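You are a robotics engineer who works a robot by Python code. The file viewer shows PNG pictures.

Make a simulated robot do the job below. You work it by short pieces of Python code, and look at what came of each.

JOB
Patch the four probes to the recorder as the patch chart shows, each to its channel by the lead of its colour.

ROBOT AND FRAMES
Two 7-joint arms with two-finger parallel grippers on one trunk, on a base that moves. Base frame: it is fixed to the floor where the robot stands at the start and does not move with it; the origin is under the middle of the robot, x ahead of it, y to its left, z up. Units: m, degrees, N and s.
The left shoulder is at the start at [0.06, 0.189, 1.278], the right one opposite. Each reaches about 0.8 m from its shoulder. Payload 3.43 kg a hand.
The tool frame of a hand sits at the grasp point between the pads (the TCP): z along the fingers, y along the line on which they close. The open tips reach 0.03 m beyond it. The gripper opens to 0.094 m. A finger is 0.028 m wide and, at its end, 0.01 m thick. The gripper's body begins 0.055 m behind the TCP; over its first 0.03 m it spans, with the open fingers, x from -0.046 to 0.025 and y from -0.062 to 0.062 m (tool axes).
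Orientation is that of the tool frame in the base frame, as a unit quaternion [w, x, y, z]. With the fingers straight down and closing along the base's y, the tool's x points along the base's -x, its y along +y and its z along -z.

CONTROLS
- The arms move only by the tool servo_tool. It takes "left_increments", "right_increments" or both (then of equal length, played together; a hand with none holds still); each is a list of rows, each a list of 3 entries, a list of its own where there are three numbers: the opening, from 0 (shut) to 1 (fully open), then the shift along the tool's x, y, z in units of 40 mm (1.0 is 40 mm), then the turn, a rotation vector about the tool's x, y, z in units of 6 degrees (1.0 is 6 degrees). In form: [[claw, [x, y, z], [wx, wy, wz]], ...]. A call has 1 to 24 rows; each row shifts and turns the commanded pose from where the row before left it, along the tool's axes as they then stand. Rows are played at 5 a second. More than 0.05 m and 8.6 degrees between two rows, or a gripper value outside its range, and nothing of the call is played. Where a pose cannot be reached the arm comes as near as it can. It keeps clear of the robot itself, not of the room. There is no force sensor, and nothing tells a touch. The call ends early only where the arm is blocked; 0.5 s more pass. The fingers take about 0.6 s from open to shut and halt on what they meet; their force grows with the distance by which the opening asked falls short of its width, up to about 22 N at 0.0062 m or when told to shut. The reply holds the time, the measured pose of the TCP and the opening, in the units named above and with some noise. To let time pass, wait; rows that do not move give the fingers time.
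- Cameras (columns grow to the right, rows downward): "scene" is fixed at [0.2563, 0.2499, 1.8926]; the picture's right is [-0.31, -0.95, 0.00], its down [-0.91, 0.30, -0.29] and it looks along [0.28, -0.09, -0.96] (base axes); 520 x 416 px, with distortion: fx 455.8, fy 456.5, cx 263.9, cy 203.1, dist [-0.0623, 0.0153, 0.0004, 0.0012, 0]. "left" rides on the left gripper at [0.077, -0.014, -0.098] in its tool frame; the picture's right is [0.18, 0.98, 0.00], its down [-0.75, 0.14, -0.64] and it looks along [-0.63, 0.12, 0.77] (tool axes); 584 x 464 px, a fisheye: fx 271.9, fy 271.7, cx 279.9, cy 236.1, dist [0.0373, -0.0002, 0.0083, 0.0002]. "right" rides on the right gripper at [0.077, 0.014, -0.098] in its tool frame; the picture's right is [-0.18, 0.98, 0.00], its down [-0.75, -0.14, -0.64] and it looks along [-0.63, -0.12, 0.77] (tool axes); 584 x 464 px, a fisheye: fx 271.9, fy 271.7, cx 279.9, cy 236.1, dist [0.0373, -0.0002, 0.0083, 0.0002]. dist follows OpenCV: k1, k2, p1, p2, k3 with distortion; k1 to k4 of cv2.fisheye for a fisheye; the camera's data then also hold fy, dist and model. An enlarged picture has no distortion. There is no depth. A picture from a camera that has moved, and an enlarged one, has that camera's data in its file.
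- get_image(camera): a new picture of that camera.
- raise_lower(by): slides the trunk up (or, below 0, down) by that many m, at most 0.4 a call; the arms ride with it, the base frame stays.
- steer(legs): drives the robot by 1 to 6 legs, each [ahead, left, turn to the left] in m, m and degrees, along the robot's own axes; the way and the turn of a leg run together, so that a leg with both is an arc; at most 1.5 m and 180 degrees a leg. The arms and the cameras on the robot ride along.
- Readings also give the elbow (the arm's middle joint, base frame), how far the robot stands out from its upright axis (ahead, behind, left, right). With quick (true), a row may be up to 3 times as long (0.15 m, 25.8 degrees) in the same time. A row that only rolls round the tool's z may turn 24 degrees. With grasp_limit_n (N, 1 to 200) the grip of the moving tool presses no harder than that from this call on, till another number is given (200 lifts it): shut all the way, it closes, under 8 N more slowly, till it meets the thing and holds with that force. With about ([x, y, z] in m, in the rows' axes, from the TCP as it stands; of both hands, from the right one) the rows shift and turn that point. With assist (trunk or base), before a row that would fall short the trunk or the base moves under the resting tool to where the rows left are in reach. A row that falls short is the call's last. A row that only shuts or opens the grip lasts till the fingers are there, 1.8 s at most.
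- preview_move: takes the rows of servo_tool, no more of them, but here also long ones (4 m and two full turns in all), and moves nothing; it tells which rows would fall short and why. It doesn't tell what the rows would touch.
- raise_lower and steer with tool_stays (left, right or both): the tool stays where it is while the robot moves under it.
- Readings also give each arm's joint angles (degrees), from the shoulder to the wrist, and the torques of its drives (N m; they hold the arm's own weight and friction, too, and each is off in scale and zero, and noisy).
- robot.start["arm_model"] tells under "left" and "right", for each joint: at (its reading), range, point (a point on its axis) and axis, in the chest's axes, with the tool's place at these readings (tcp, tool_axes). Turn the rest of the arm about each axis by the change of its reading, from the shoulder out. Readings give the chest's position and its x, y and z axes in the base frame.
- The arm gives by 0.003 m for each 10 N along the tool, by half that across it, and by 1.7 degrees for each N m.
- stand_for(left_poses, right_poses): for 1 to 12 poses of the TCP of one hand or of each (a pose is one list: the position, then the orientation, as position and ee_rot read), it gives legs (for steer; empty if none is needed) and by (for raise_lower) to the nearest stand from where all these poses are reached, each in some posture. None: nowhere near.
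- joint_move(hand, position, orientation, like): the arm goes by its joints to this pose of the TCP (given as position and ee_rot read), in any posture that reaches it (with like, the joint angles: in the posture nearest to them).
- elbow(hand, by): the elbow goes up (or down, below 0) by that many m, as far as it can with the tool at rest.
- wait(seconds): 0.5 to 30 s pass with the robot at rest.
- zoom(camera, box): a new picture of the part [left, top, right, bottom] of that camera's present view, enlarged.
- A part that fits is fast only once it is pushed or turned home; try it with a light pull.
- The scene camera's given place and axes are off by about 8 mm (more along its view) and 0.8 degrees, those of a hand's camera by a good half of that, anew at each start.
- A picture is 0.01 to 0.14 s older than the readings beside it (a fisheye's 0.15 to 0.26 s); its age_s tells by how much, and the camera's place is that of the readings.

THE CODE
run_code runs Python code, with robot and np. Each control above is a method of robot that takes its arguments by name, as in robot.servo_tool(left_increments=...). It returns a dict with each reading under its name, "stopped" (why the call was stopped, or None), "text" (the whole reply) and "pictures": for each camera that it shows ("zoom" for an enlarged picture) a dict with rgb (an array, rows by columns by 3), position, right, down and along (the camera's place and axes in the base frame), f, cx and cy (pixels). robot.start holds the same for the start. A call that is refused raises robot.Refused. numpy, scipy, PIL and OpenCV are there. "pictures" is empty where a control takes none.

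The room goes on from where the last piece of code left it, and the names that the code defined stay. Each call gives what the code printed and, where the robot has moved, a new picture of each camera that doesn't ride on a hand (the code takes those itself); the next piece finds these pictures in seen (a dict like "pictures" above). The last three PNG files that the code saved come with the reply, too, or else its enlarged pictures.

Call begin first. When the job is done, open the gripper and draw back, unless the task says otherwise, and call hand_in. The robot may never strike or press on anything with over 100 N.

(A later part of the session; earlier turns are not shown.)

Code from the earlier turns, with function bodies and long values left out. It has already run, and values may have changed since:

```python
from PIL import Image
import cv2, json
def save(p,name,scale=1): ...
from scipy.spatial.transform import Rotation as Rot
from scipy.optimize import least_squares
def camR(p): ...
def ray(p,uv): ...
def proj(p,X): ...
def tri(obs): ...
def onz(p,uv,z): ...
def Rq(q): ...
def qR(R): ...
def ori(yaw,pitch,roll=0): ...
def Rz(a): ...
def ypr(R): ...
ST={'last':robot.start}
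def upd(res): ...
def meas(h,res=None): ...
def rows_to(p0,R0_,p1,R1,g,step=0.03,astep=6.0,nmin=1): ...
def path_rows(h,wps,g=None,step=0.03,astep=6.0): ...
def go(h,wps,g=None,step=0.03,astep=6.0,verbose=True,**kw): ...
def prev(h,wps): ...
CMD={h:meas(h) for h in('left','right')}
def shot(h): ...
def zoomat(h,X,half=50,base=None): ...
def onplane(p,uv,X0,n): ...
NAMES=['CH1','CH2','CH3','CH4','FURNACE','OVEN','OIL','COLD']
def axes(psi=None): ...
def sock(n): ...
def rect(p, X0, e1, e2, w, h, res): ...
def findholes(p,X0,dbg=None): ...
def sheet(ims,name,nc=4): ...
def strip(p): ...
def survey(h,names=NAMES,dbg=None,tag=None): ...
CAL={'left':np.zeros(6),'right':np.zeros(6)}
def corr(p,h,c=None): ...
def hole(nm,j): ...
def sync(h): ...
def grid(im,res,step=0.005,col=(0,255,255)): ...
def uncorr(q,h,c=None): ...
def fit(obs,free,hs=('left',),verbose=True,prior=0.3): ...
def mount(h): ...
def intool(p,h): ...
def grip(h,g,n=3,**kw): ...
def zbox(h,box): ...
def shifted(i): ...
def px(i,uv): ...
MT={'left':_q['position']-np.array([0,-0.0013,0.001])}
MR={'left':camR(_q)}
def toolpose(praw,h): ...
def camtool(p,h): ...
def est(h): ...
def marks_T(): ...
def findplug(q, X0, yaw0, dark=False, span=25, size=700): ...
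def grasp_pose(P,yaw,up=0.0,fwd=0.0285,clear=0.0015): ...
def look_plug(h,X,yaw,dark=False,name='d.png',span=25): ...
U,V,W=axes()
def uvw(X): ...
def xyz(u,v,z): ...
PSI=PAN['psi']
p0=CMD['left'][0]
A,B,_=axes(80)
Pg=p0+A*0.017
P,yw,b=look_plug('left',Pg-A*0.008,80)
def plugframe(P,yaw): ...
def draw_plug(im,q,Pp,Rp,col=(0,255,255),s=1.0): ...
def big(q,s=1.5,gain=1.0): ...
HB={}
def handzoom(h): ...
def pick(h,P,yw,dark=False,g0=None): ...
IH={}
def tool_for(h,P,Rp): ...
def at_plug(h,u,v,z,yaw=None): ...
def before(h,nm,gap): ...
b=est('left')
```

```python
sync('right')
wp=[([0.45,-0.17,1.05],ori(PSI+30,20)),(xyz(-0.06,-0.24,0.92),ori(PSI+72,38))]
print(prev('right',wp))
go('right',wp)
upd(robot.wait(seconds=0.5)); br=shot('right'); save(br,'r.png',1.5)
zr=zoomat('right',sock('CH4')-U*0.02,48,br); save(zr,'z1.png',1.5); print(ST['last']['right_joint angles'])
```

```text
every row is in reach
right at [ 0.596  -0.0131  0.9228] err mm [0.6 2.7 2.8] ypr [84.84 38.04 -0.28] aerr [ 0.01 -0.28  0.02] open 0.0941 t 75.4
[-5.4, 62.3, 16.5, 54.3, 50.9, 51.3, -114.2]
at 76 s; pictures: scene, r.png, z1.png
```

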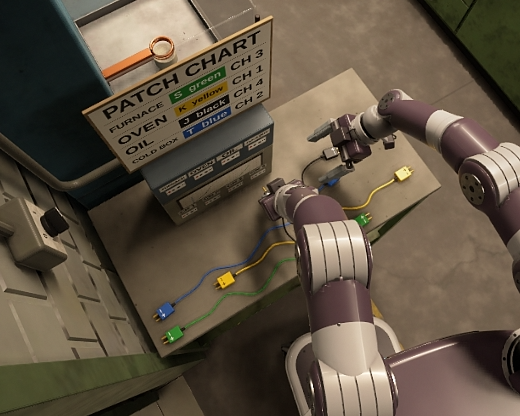

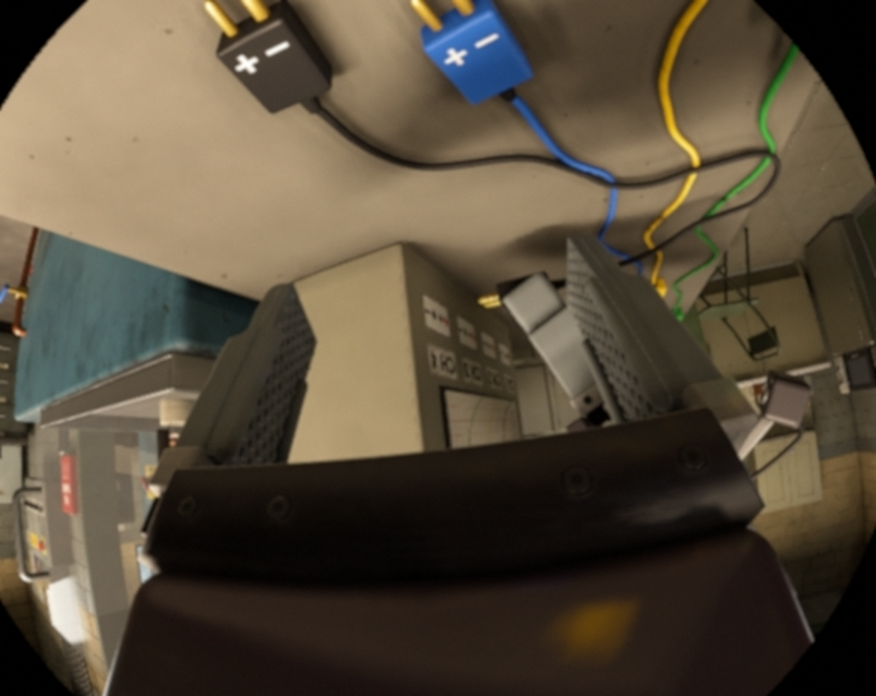

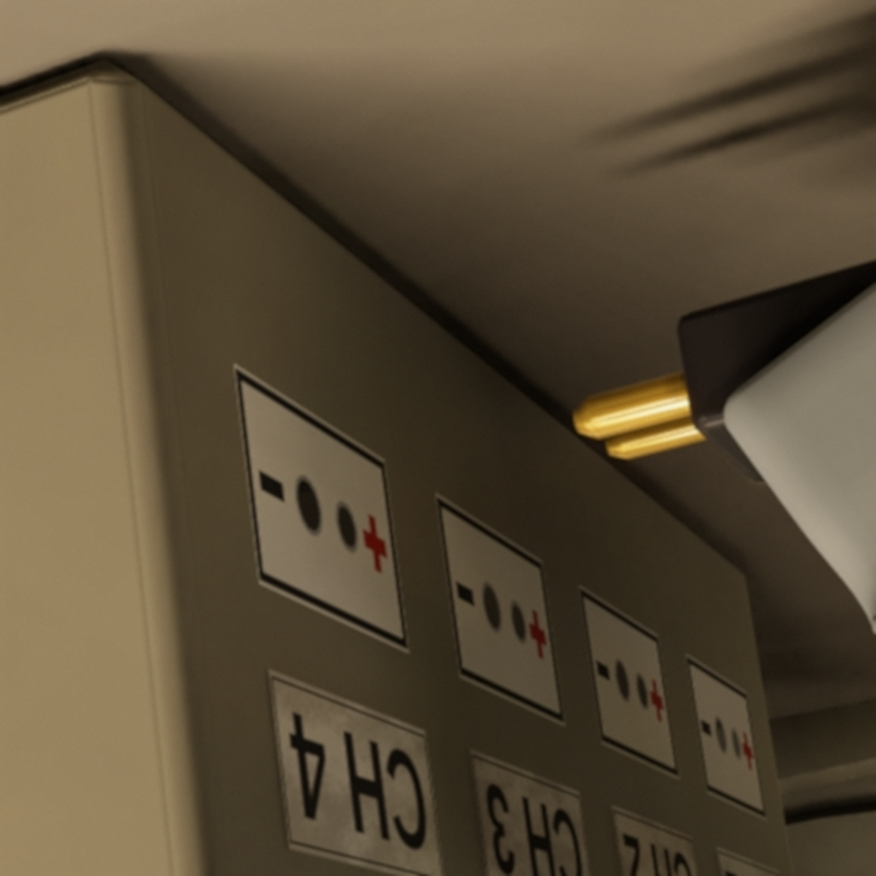

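```python
def solvecam(q,pairs,st=0.0012,sr=0.004):
    def f(c):
        qq=corr(q,None,c); r=[]
        for X,uv in pairs: r.append((proj(qq,X)-uv)/qq['f']*np.linalg.norm(X-qq['position'])/0.00008)
        return np.concatenate(r+[c[:3]/st,c[3:]/sr])
    s=least_squares(f,np.zeros(6),x_scale=1e-3); return s.x,s.fun[:2*len(pairs)]*0.08
man={'CH4':[(347,525),(308,504)],'CH3':[(518,621),(491,605)],'CH2':[(642,691),(622,680)],'CH1':[(736,744),(721,735)]}
pairs=[(hole(n,j),(np.array(v[j])+0.5)/1.5-0.5) for n,v in man.items() for j in(0,1)]
c,r=solvecam(zr,pairs,0.003,0.008); print(c,r.round(2)); CAL['right']=c
def findone(q,nm,j):
    X0=hole(nm,j); res=1e-4; n=161; g=rect(q,X0,-V,-W,n,n,res).astype(np.float32)[...,1]; yy,xx=np.mgrid[:n,:n]
    rad=(27,32)[j]; T=np.ones((89,89),np.float32); cv2.circle(T,(44,44),rad,0,-1)
    m=cv2.matchTemplate(g,T,cv2.TM_CCOEFF_NORMED); _,sc,_,loc=cv2.minMaxLoc(m); c=np.array(loc,float)+44
    for it in range(3):
        rr=np.hypot(xx-c[0],yy-c[1]); lo=np.median(g[rr<14]); ring=g[(rr>rad+9)&(rr<rad+14)]; hi=np.median(ring)
        wt=np.clip(((hi+lo)/2-g)/(hi-lo+1e-6)*3+0.5,0,1)*(rr<rad+10); c=np.array([(wt*xx).sum(),(wt*yy).sum()])/max(wt.sum(),1)
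    r_=np.sqrt(wt.sum()/np.pi); ok=sc>0.75 and abs(r_-rad-1)<3.5 and np.percentile(ring,2)>(hi+lo)/2
    X=X0-V*(c[0]-80)*res-W*(c[1]-80)*res
    return (X,proj(q,X)) if ok else None
def inview(q,X,m=20):
    uv=proj(q,X); H,W_=q['rgb'].shape[:2]; return m<uv[0]<W_-m and m<uv[1]<H-m
def register(qs,h,names,st=0.0012,sr=0.004,verbose=True):
    # qs: raw pictures from one pose; returns extra correction
    pairs=[];q0=corr(qs[0],h);lab=[]
    for qq in qs:
        q=corr(qq,h)
        for nm in names:
            if not inview(q,sock(nm)): continue
            o=findholes(q,sock(nm)); got=[(j,o[j]) for j in(0,1)] if o else [(j,findone(q,nm,j)) for j in(0,1)]
            for j,x in got:
                if x is not None: pairs.append((hole(nm,j),proj(q0,x[0]))); lab.append((nm,j,(uvw(x[0])-uvw(hole(nm,j)))[1:].round(4)*1000))
    if not pairs: print('no holes found',h); return np.zeros(6)
    c,r=solvecam(q0,pairs,st,sr)
    if verbose: print(h,'holes',[(a_,b_,list(np.round(c_,1))) for a_,b_,c_ in lab],'maxres',np.abs(r).max().round(2))
    return c
def side_view(q,nm,j=1,name=None):
    im=np.clip(rect(q,hole(nm,j)-U*0.016,U,-W,900,500,5e-5)*1.3,0,255).astype(np.uint8); im=grid(im,5e-5,0.001)
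    rad=(0.00195,0.0024)[j]
    for dz in(-rad,rad): 
        y=int(round(249.5-dz/5e-5)); 
        for x in range(0,900,20): cv2.line(im,(x,y),(x+8,y),(0,255,255),1)
    cv2.line(im,(770,0),(770,499),(255,0,255),1); return im
def check(nm,h='left',o='right',side=True,others=()):
    upd(robot.wait(seconds=0.5)); b=shot(h); zh=handzoom(h); qs=[zh]+[zoomat(h,sock(n),48,corr(b,h)) for n in others]
    c=register(qs,h,[nm]+list(others)); q=corr(corr(zh,h),None,c)
    Rt=camR(q)@MR[h].T; pt=q['position']-Rt@MT[h]; CMD[h]=(pt,Rt)
    Pp,Rp=pt+Rt@IH[h][0],Rt@IH[h][1]; tip=Pp+Rp[:,0]*0.0148
    e=(uvw(tip)-uvw(sock(nm)))*1000; ang=Rot.from_matrix(plugframe(Pp,PSI)[1].T@Rp).as_rotvec()*57.3
    print('tips rel. socket u,v,z mm',e.round(2),'roll,pitch,yaw',ang.round(2))
    i1=draw_plug(big(zh,1.4,1.6),camtool(zh,h),*IH[h],s=1.4)
    for j in(0,1):
        for du in(0,-0.002,-0.004,-0.006): cv2.circle(i1,tuple(int(v*16) for v in (proj(q,hole(nm,j)+U*du)+0.5)*1.4-0.5),30,(0,255,0),-1,cv2.LINE_AA,4)
    ims=[i1]
    if side:
        br=shot(o); zr=zoomat(o,sock(nm)-U*0.01,48,corr(br,o)); c2=register([zr],o,NAMES[:4] if nm in NAMES[:4] else NAMES[4:],0.002,0.005)
        ims.append(side_view(corr(corr(zr,o),None,c2),nm))
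    sheet(ims,'d.png',len(ims)); return e,ang
go('left',[before('left','CH4',0.0148+0.005)],step=0.008)
check('CH4',others=['CH2'])
```

```text
[-0.0036 -0.0018  0.0024  0.0024 -0.006  -0.0007] [-0.03 -0.01  0.08 -0.05 -0.05 -0.   -0.02  0.13 -0.02 -0.03 -0.   -0.06  0.06 -0.02 -0.02  0.05]
left at [0.5742 0.1322 0.8921] err mm [0.6 2.1 0.6] ypr [12.79 24.98 -0.13] aerr [ 0.05 -0.01 -0.04] open 0.0249 t 77.0
left holes [('CH4', 0, [np.float64(-0.2), np.float64(0.8)]), ('CH2', 0, [np.float64(0.2), np.float64(0.6)]), ('CH2', 1, [np.float64(0.2), np.float64(0.6)])] maxres 0.01
tips rel. socket u,v,z mm [-3.72  0.87  0.05] roll,pitch,yaw [-0.02  0.   -0.04]
right holes [('CH3', 1, [np.float64(-0.8), np.float64(-0.0)]), ('CH4', 0, [np.float64(-0.9), np.float64(0.2)]), ('CH4', 1, [np.float64(-0.8), np.float64(0.1)])] maxres 0.06
at 78 s; pictures: scene, d.png
```

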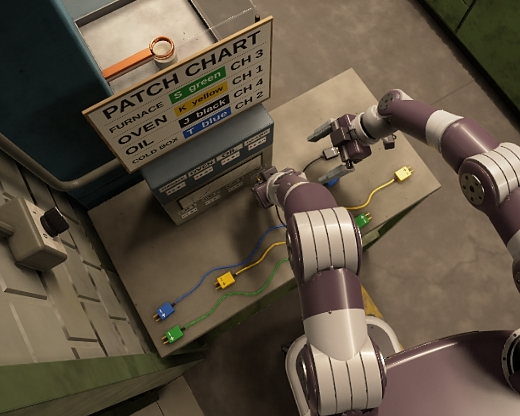

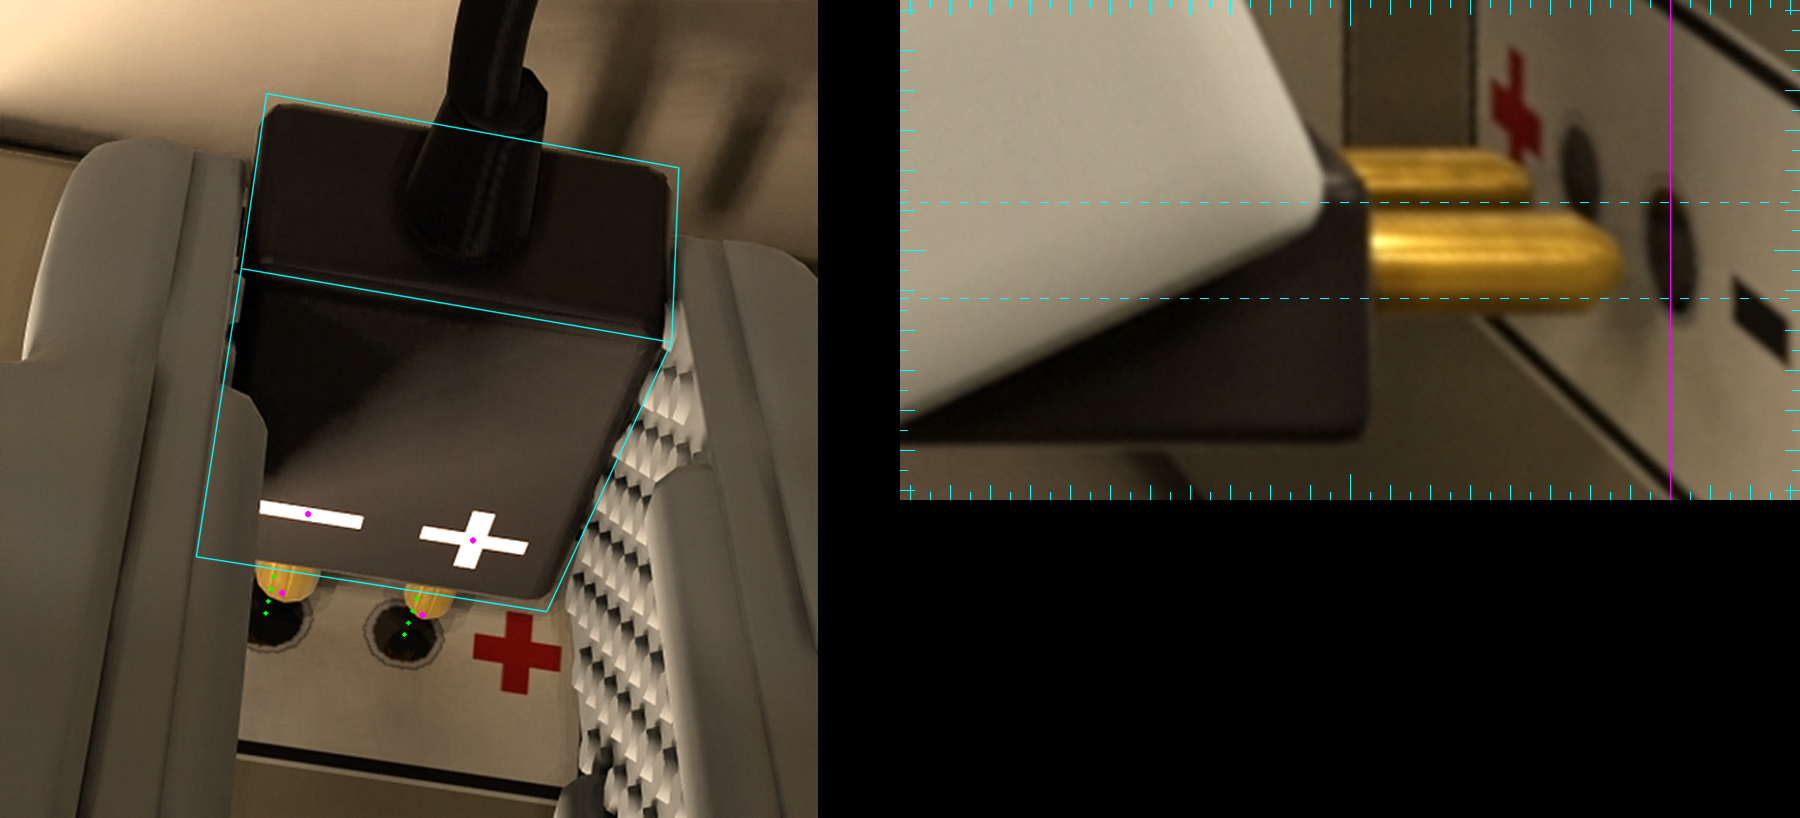

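```python
def nudge(h,du=0,dv=0,dz=0,step=0.002,dyaw=0,dpitch=0,droll=0,**kw):
    p,R=CMD[h]; d=(U*du+V*dv+W*dz)/1000
    dR=Rot.from_rotvec(np.radians(U*droll+V*dpitch+W*dyaw)).as_matrix(); tip=p+R@(IH[h][0]+IH[h][1][:,0]*0.0148)
    return go(h,[(tip+d+dR@(p-tip),dR@R)],step=step,**kw)
nudge('left',0,-1.25,0.9)
check('CH4',others=['CH2'])
```

```text
left at [0.5745 0.1298 0.8948] err mm [-0.4 -0.3  2.4] ypr [12.88 24.97 -0.26] aerr [-0.06 -0.03  0.08] open 0.0249 t 78.1
left holes [('CH2', 0, [np.float64(1.6), np.float64(0.7)]), ('CH2', 1, [np.float64(1.6), np.float64(0.7)])] maxres 0.02
tips rel. socket u,v,z mm [-3.06 -0.66  1.68] roll,pitch,yaw [-0.14 -0.1  -0.06]
right holes [('CH3', 1, [np.float64(-0.3), np.float64(0.0)]), ('CH4', 1, [np.float64(-0.3), np.float64(0.1)])] maxres 0.0
at 79 s; pictures: scene, d.png
```

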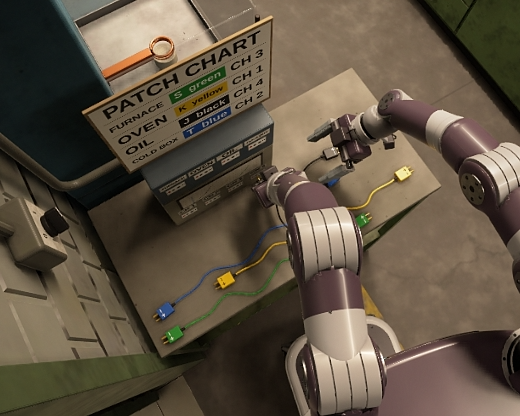

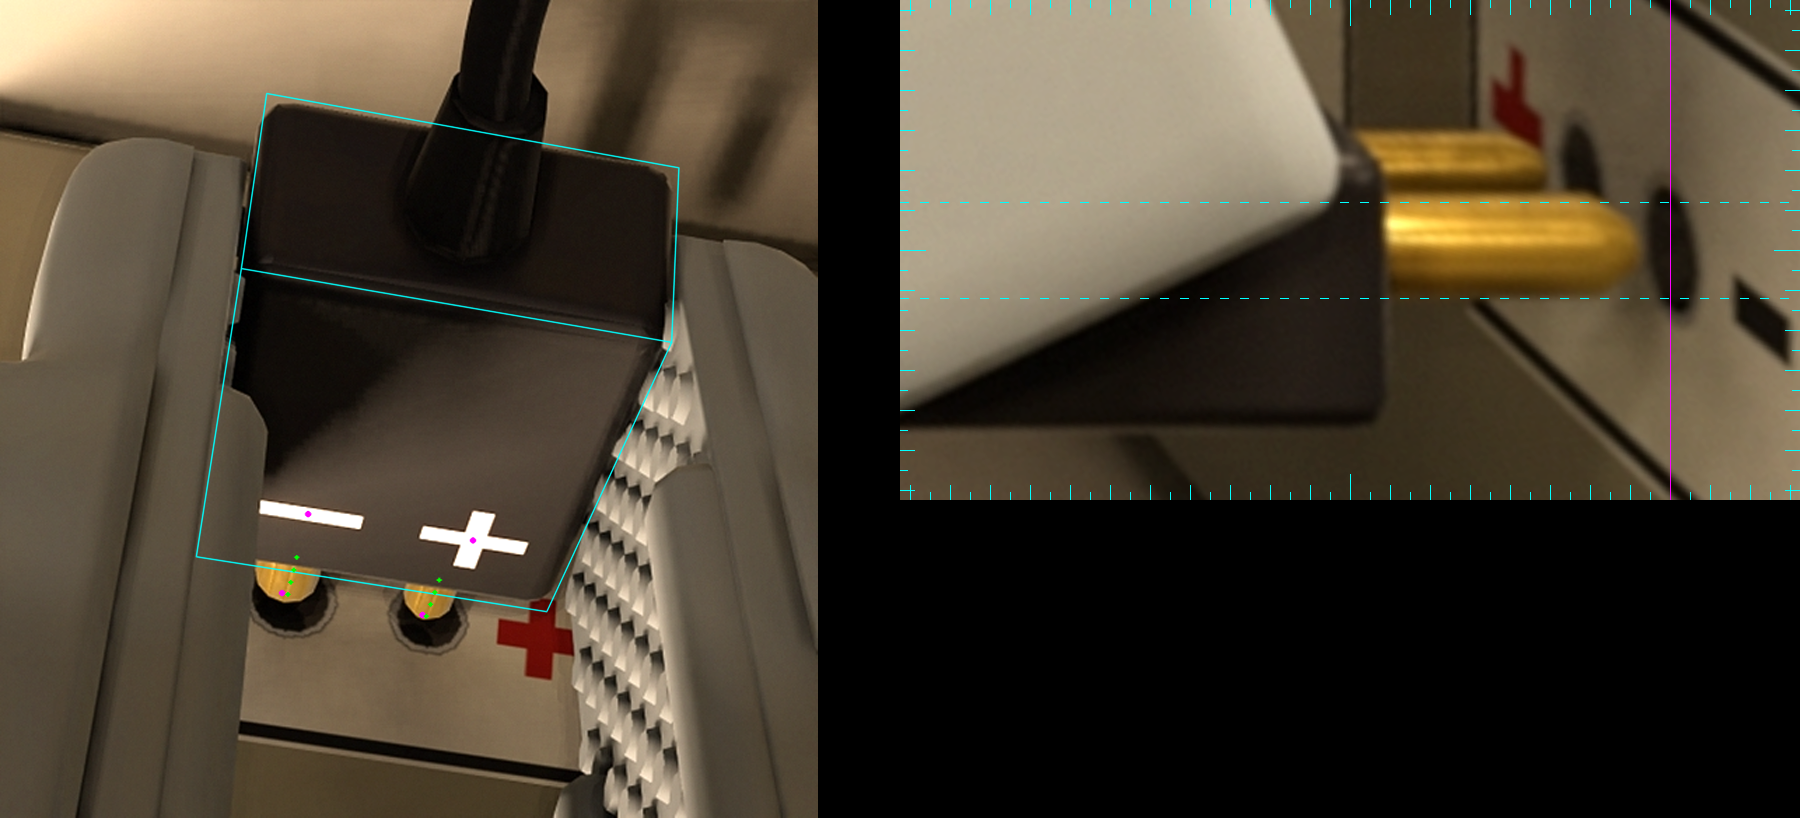

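```python
def jt(h): return np.array(ST['last'][h+'_joint torques'])
nudge('left',0,0.2,-0.3); t0=jt('left')
nudge('left',8,0,0); print(jt('left')-t0)
check('CH4',others=['CH2'])
```

```text
left at [0.5745 0.1298 0.8947] err mm [-1.  -0.4  1.9] ypr [12.77 24.97 -0.24] aerr [ 0.06  0.1  -0.01] open 0.0249 t 78.8
left at [0.5823 0.1328 0.8928] err mm [-1.   0.8  0. ] ypr [12.77 24.97 -0.24] aerr [ 0.06  0.1  -0.01] open 0.0249 t 80.0
[ 0.88 -0.62 -0.85 -0.63 -0.01  0.    0.  ]
left holes [('CH2', 0, [np.float64(0.7), np.float64(1.0)]), ('CH2', 1, [np.float64(0.7), np.float64(1.0)])] maxres 0.01
tips rel. socket u,v,z mm [ 3.01 -0.29  1.6 ] roll,pitch,yaw [-0.22 -0.   -0.12]
no holes found right
at 80 s; pictures: scene, d.png
```

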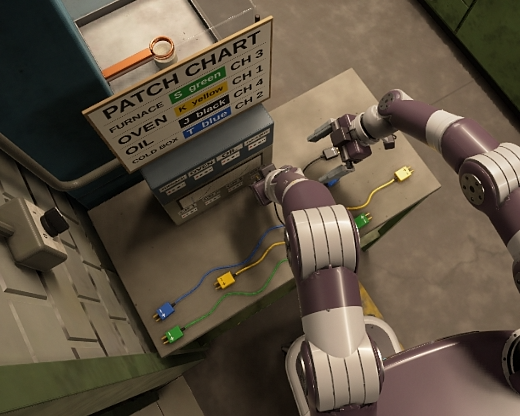

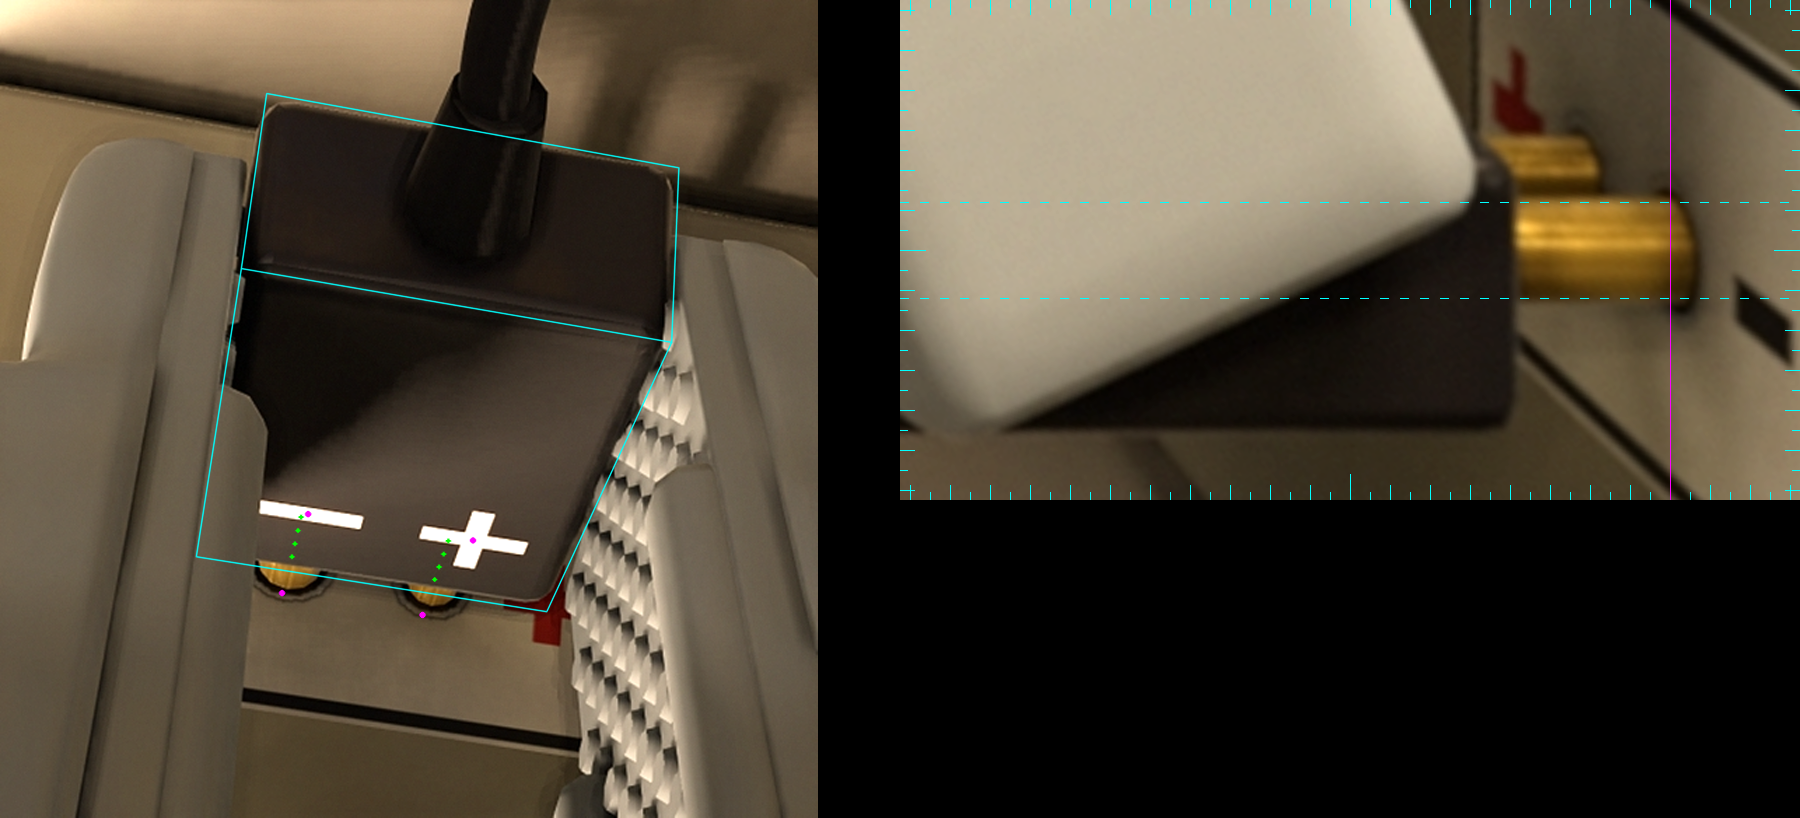

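```python
AM=robot.start['arm_model']
def fk(h,qs):
    m=AM[h]; R=np.eye(3);t=np.zeros(3);ax=[];ps=[]
    for i in range(7):
        a_=R@np.array(m['axis'][i]); p_=R@np.array(m['point'][i])+t; ax.append(a_);ps.append(p_)
        Ri=Rot.from_rotvec(a_/np.linalg.norm(a_)*np.radians(qs[i]-m['at'][i])).as_matrix(); R=Ri@R; t=Ri@(t-p_)+p_
    return R@np.array(m['tcp'])+t,R@np.array(m['tool_axes']).T,np.array(ax),np.array(ps)
def force(h,dt):
    p,R,ax,ps=fk(h,ST['last'][h+'_joint angles']); tip=p+R@IH[h][0]
    J=np.cross(ax,tip-ps); wt=np.array([1,1,1,1,4,4,4.]); F=np.linalg.lstsq(J*wt[:,None],dt*wt,rcond=None)[0]; return np.array([F@U,F@V,F[2]]).round(1)
def sideshot(nm,o='right'):
    br=shot(o); zr=zoomat(o,sock(nm)-U*0.01,48,corr(br,o)); return side_view(corr(zr,o),nm)
print(force('left',jt('left')-t0)); ims=[]
for d in (4,4,2.5):
    nudge('left',d,0,0,verbose=False); upd(robot.wait(seconds=0.5)); print(d,force('left',jt('left')-t0)); ims.append(sideshot('CH4'))
ims.append(cv2.resize(handzoom('left')['rgb'],(500,500)))
sheet(ims,'d.png',2)
```

```text
[2.  0.4 0.5]
4 [2.5 0.5 0.8]
4 [ 7.9 -0.5 -2.4]
2.5 [ 8.8 -0.2 -0.6]
at 84 s; pictures: scene, d.png
```

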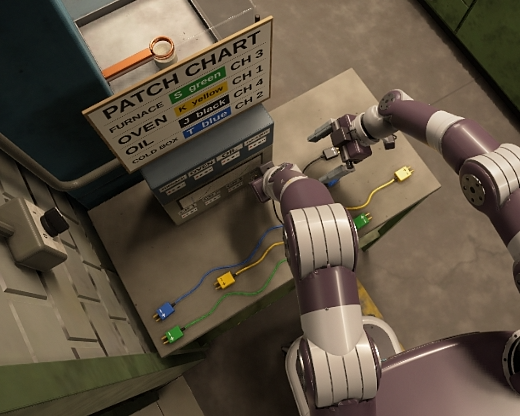

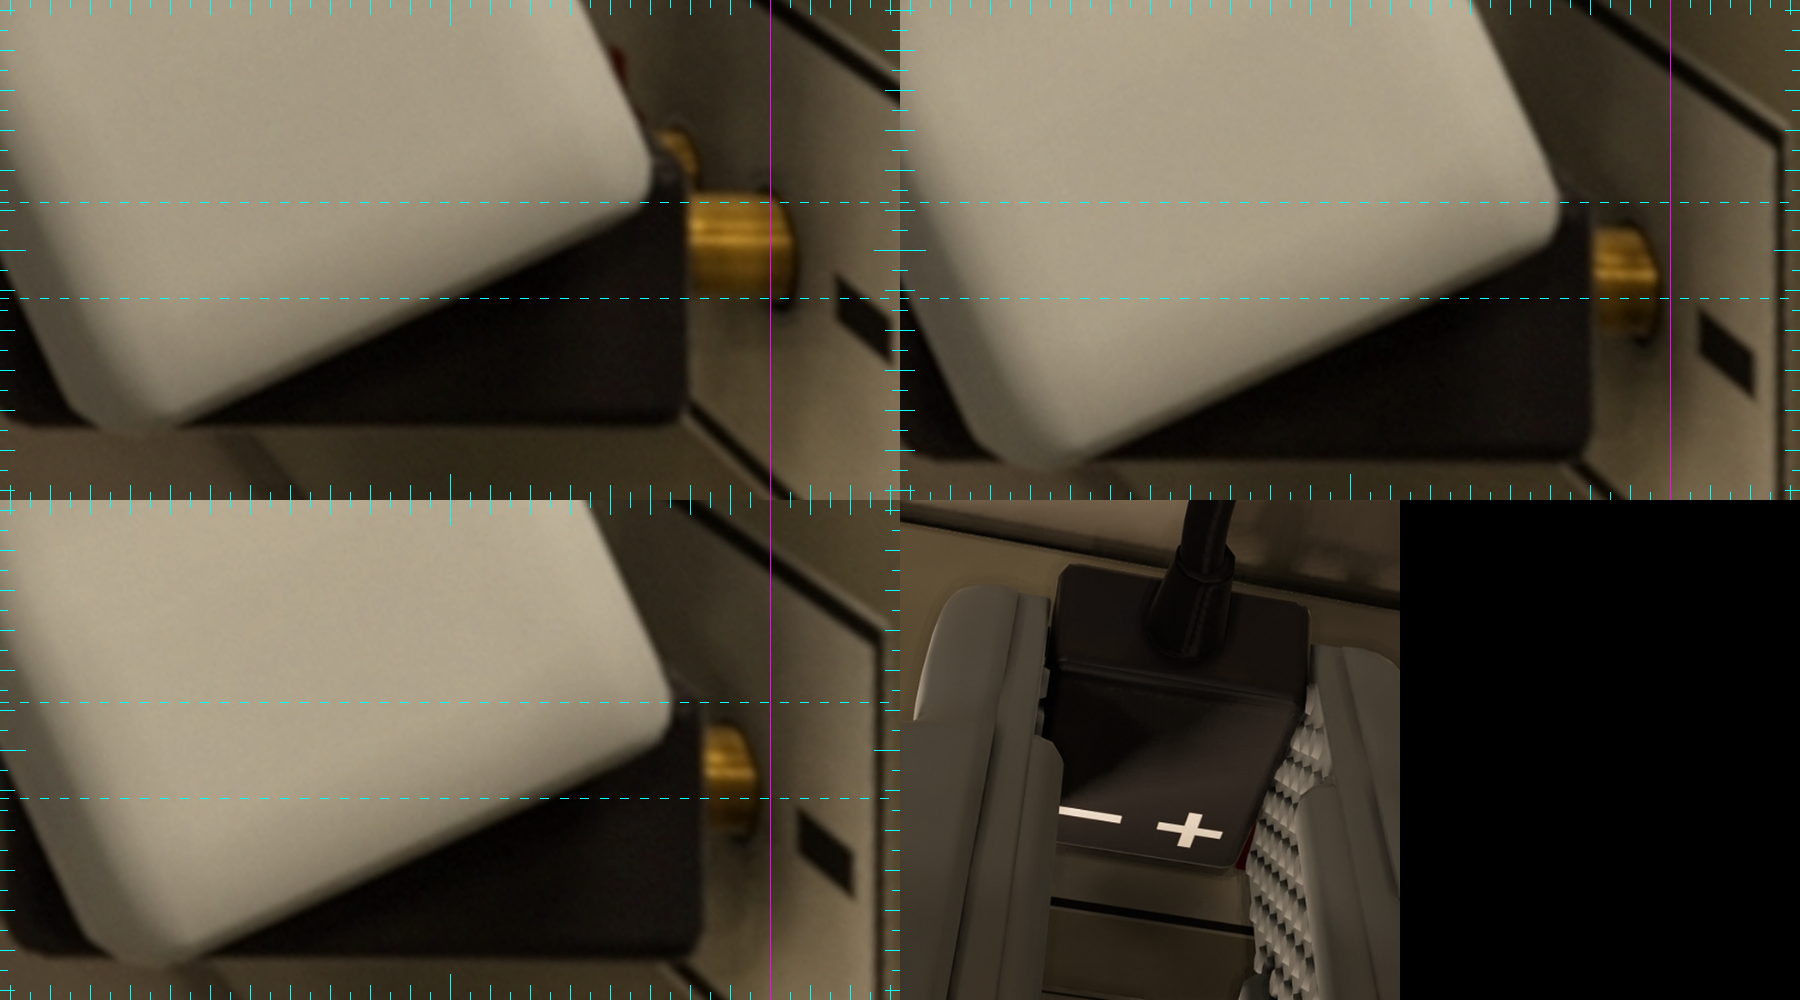

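```python
ims=[]
for d in (1.5,1.5,1.5):
    nudge('left',d,0,0,verbose=False); upd(robot.wait(seconds=0.5)); print(d,force('left',jt('left')-t0),jt('left')-t0,uvw(meas('left')[0]),ypr(meas('left')[1])); ims.append(sideshot('CH4'))
ims.append(cv2.resize(handzoom('left')['rgb'],(500,500)))
sheet(ims,'d.png',2)
```

```text
1.5 [ 7.2  0.5 -0.4] [ 1.74 -2.06 -2.01 -2.77 -0.24 -0.18  0.02] [-0.0314 -0.091   0.8936] [12.7877 24.7337 -0.1012]
1.5 [ 8.   0.  -0.3] [ 1.54 -2.35 -2.33 -3.18 -0.29 -0.36  0.02] [-0.0309 -0.0915  0.8941] [12.7905 24.6225 -0.0888]
1.5 [ 9.9 -0.2 -0.7] [ 1.87 -2.71 -2.92 -3.82 -0.3  -0.52  0.01] [-0.0309 -0.0915  0.8942] [12.9018 24.6197 -0.1131]
at 87 s; pictures: scene, d.png
```

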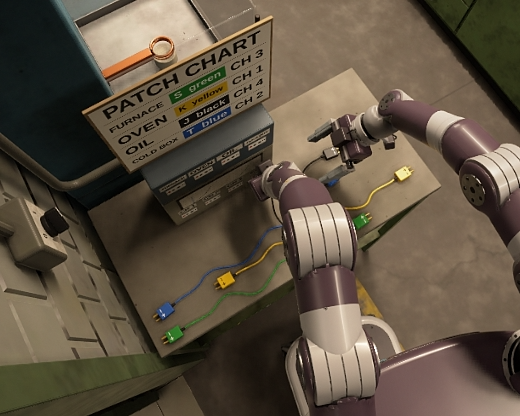

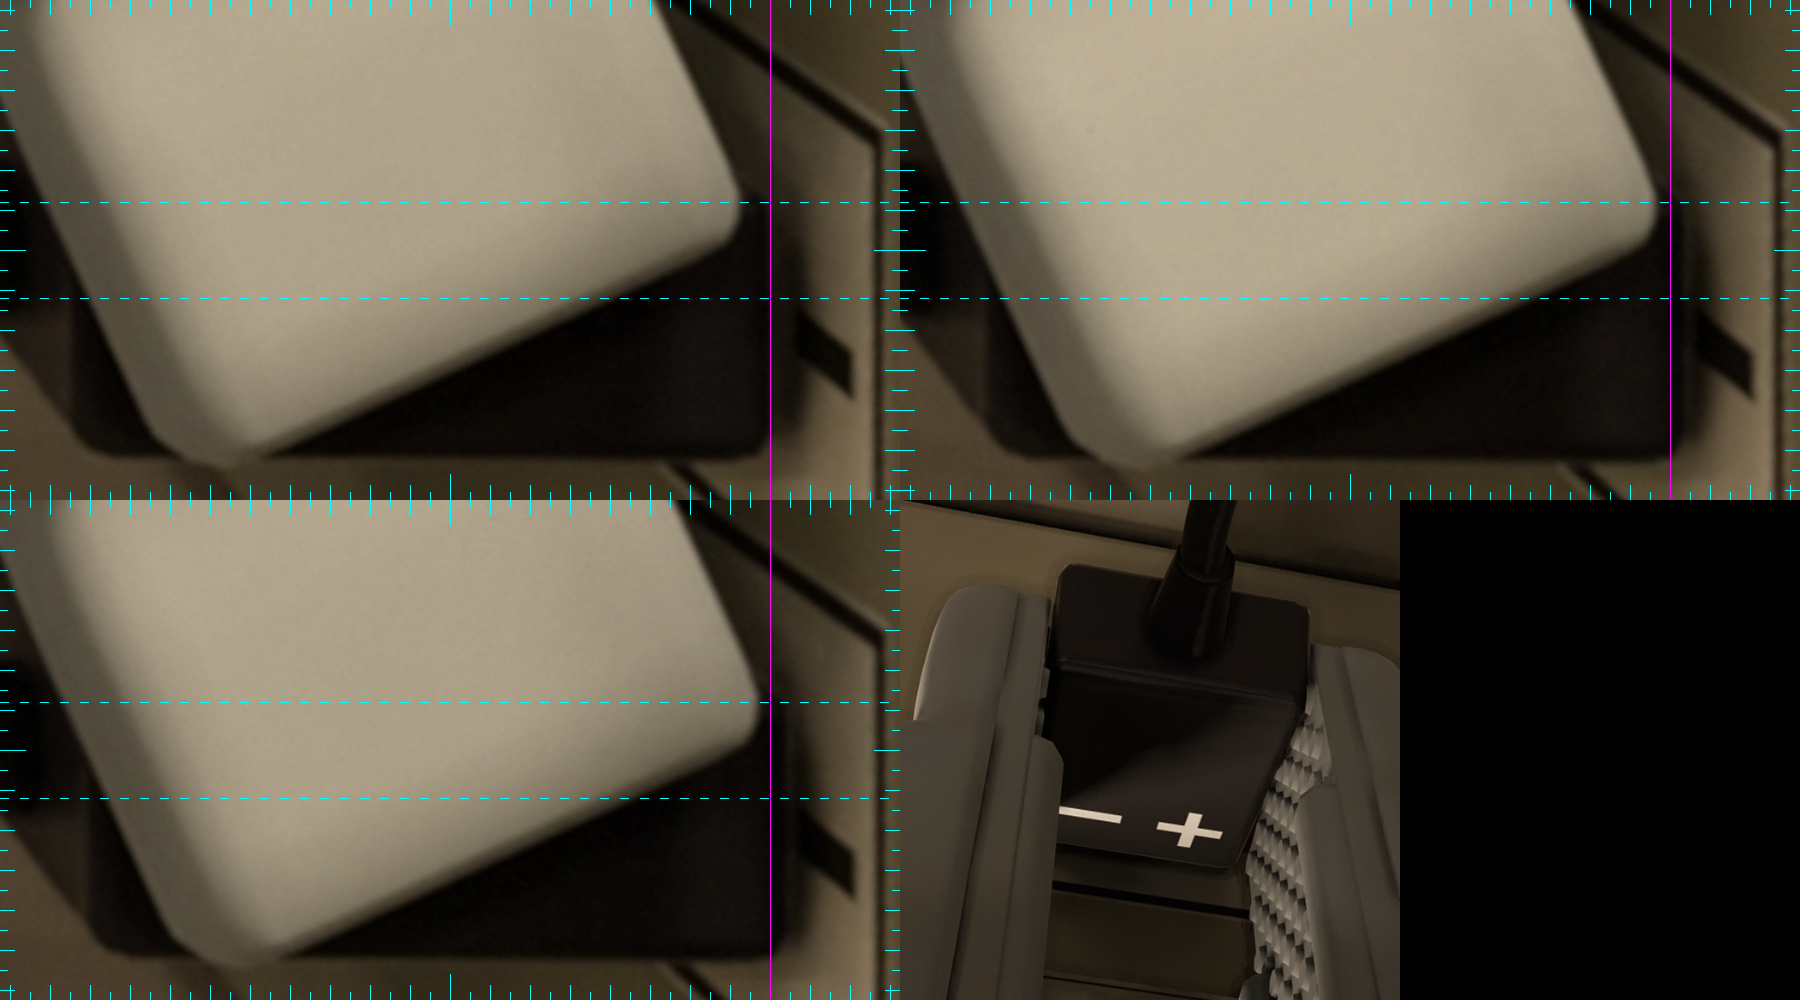

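```python
ims=[]
for d in (1.5,-7,-2,-1):
    nudge('left',d,0,0,verbose=False); upd(robot.wait(seconds=0.5)); print(d,force('left',jt('left')-t0),uvw(meas('left')[0]),ypr(meas('left')[1])); ims.append(sideshot('CH4'))
sheet(ims,'d.png',2)
```

```text
1.5 [14.3 -0.2 -2.3] [-0.0308 -0.0915  0.8942] [12.7663 24.6102 -0.2   ]
-7 [ 0.2 -2.1  0.8] [-0.0312 -0.0916  0.8939] [12.7944 24.9807 -0.129 ]
-2 [-3.2 -2.3  1.8] [-0.0313 -0.0916  0.8938] [12.7944 24.9807 -0.129 ]
-1 [-3.4 -2.3  2.2] [-0.0313 -0.0916  0.8938] [12.7944 24.9807 -0.129 ]
at 91 s; pictures: scene, d.png
```

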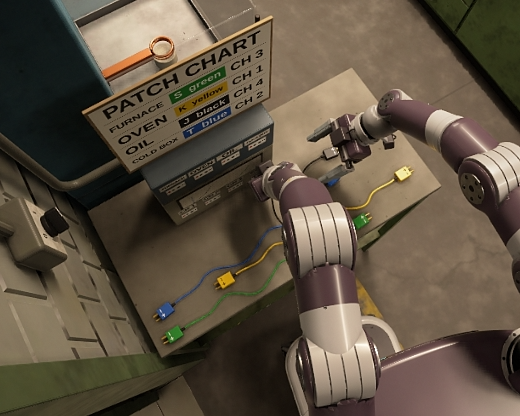

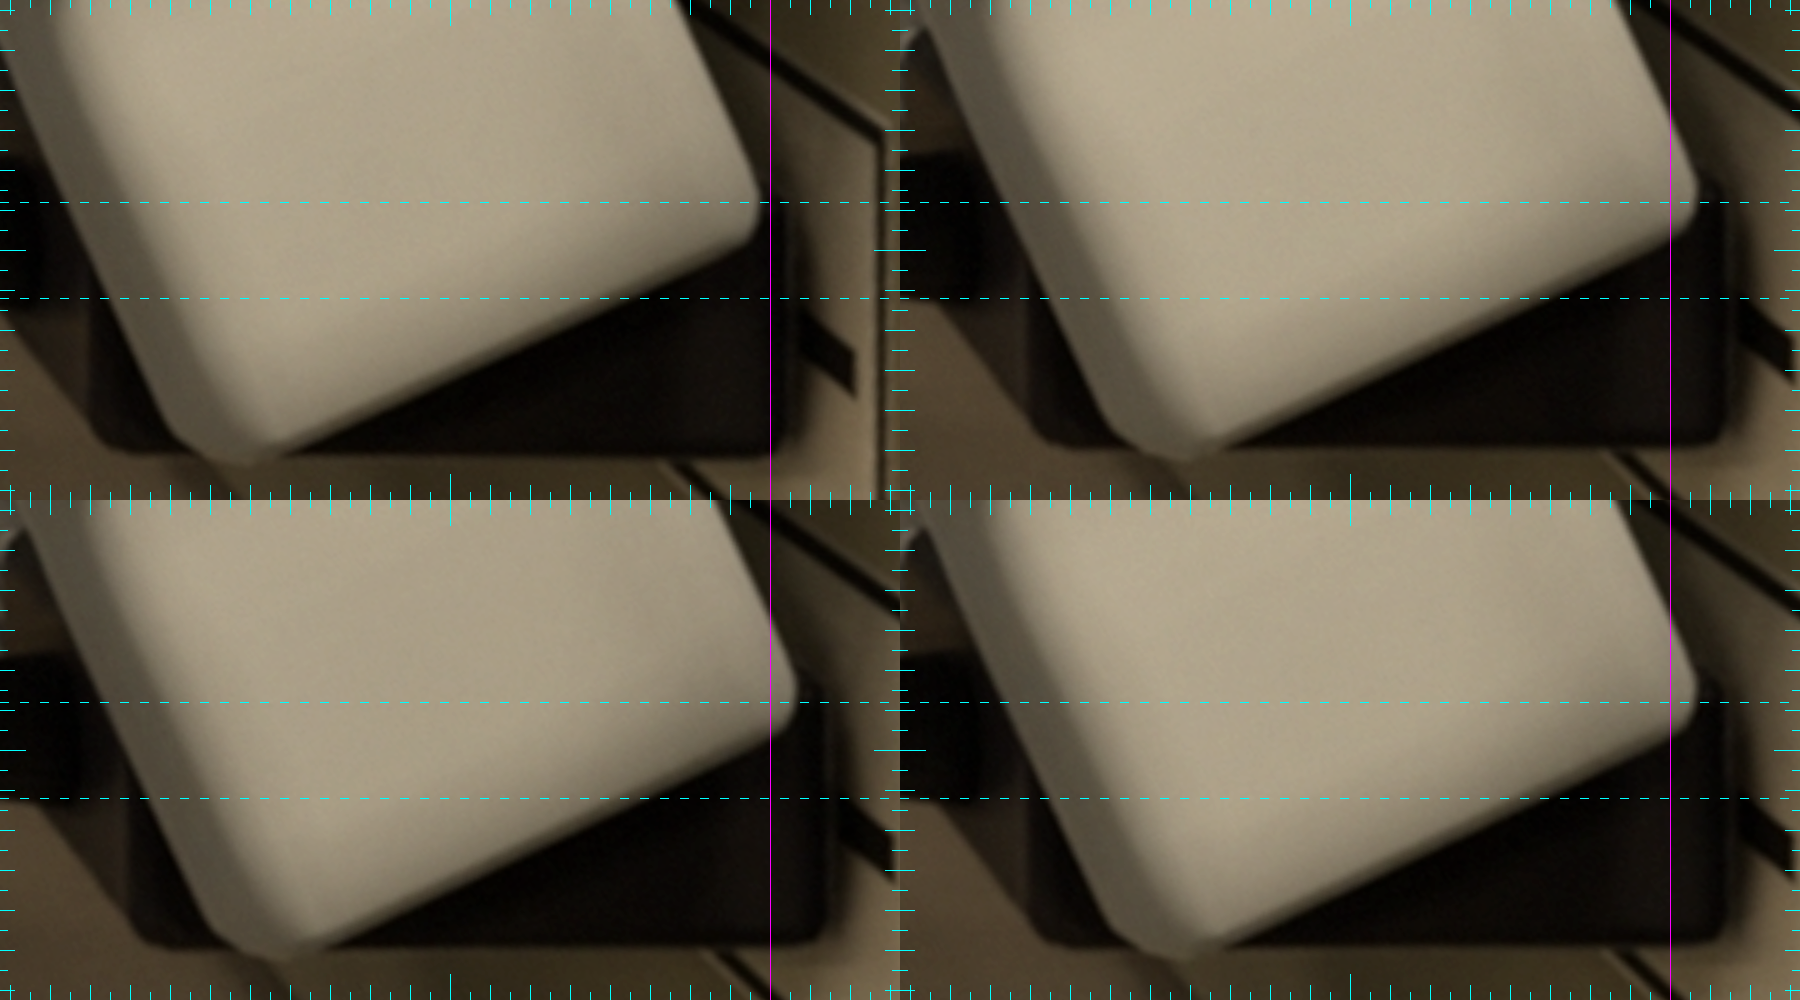

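```python
def release(h,g=0.39,back=0.05):
    grip(h,g,4); est(h); p,R=CMD[h]; go(h,[(p-R[:,2]*0.02,None),(p-R[:,2]*back-U*0.02,None)],step=0.01)
nudge('left',3.5,0,0,verbose=False); print(force('left',jt('left')-t0))
release('left')
upd(robot.wait(seconds=0.5)); br=shot('right'); zr=zoomat('right',sock('CH4')-U*0.02,48,corr(br,'right'))
b=est('left'); sheet([big(zr,1.3,1.3),big(b,1.3,1.3)],'d.png',2)
```

```text
[-0.4 -2.5  1. ]
left at [0.5517 0.1239 0.9409] err mm [ 0.  -2.7  2.4] ypr [12.31 25.07 -0.15] aerr [ 0.04 -0.07 -0.19] open 0.0371 t 95.7
at 96 s; pictures: scene, d.png
```

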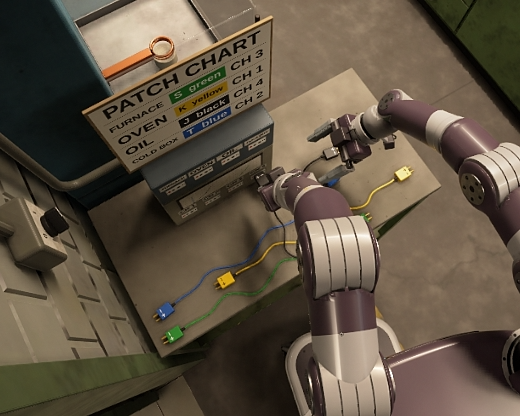

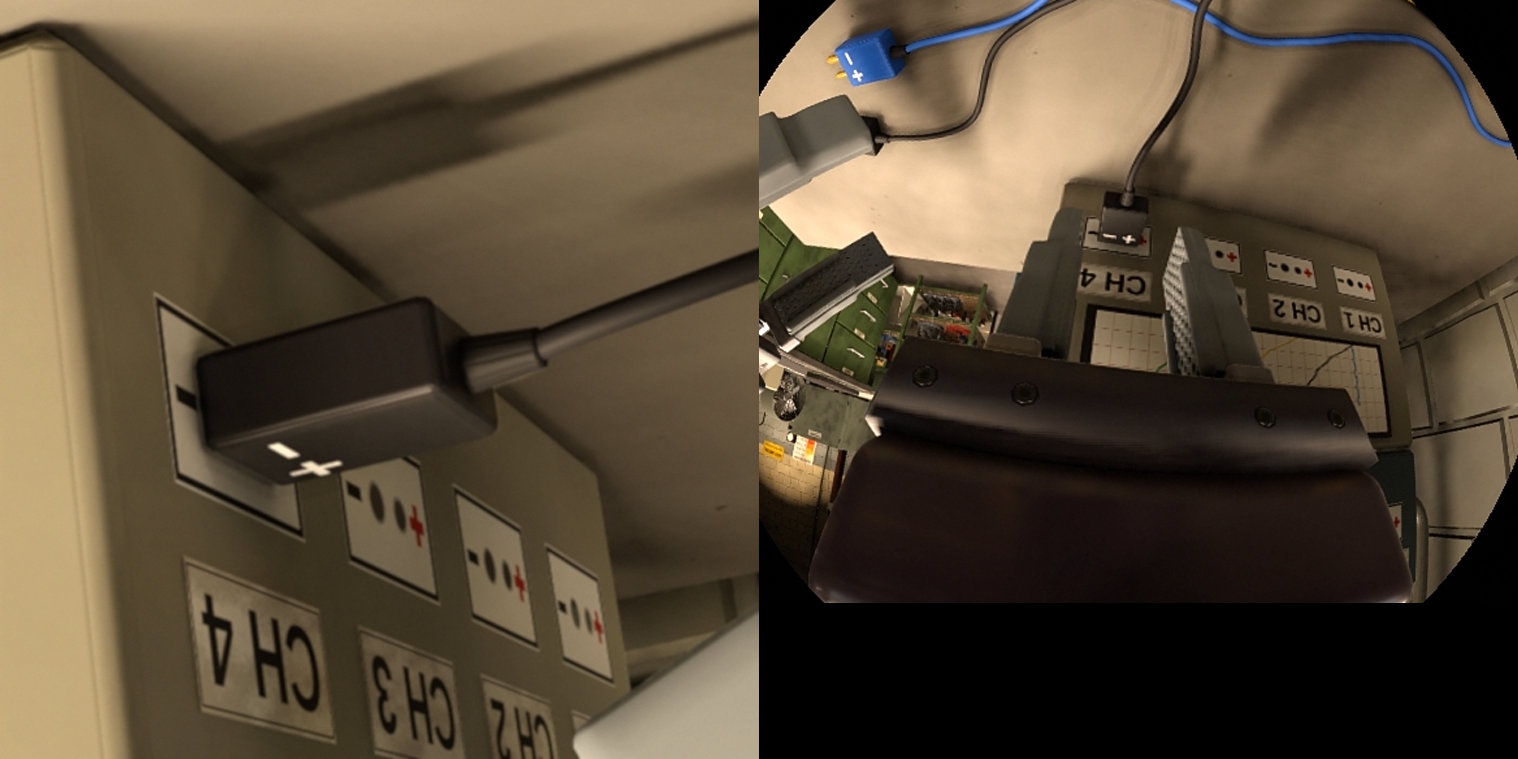

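```python
print(uvw(np.array([0.325,0.434,0.83])),uvw(np.array([0.381,0.441,0.83])),uvw(np.array([0.297,0.4814,0.82])),uvw(np.array([0.44,-0.054,0.82])))
wp=[(xyz(-0.12,0.0,0.96),ori(PSI+20,25)),(xyz(-0.19,0.15,0.94),ori(100,25)),grasp_pose(np.array([0.322,0.451,0]),100,up=0.05)]
print(prev('left',wp))
go('left',wp)
P,yw,b=look_plug('left',[0.323,0.443],100); save(b,'l.png',1.5); print(ST['last']['left_joint angles'],uvw(P))
```

```text
[-0.2239  0.2586  0.83  ] [-0.1677  0.253   0.83  ] [-0.2407  0.311   0.82  ] [-0.22   -0.2427  0.82  ]
every row is in reach
left at [0.3253 0.4241 0.9028] err mm [-1.6  1.2 -2.4] ypr [100.12  24.75  -0.06] aerr [-0.23 -0.1   0.12] open 0.0371 t 100.7
plug [0.3249 0.4492 0.8272] 102.75 0.976
[28.4, 22.5, 51.7, 93.0, -80.0, 23.9, 149.2] [-0.2206  0.2734  0.8272]
at 101 s; pictures: scene, d.png, l.png
```

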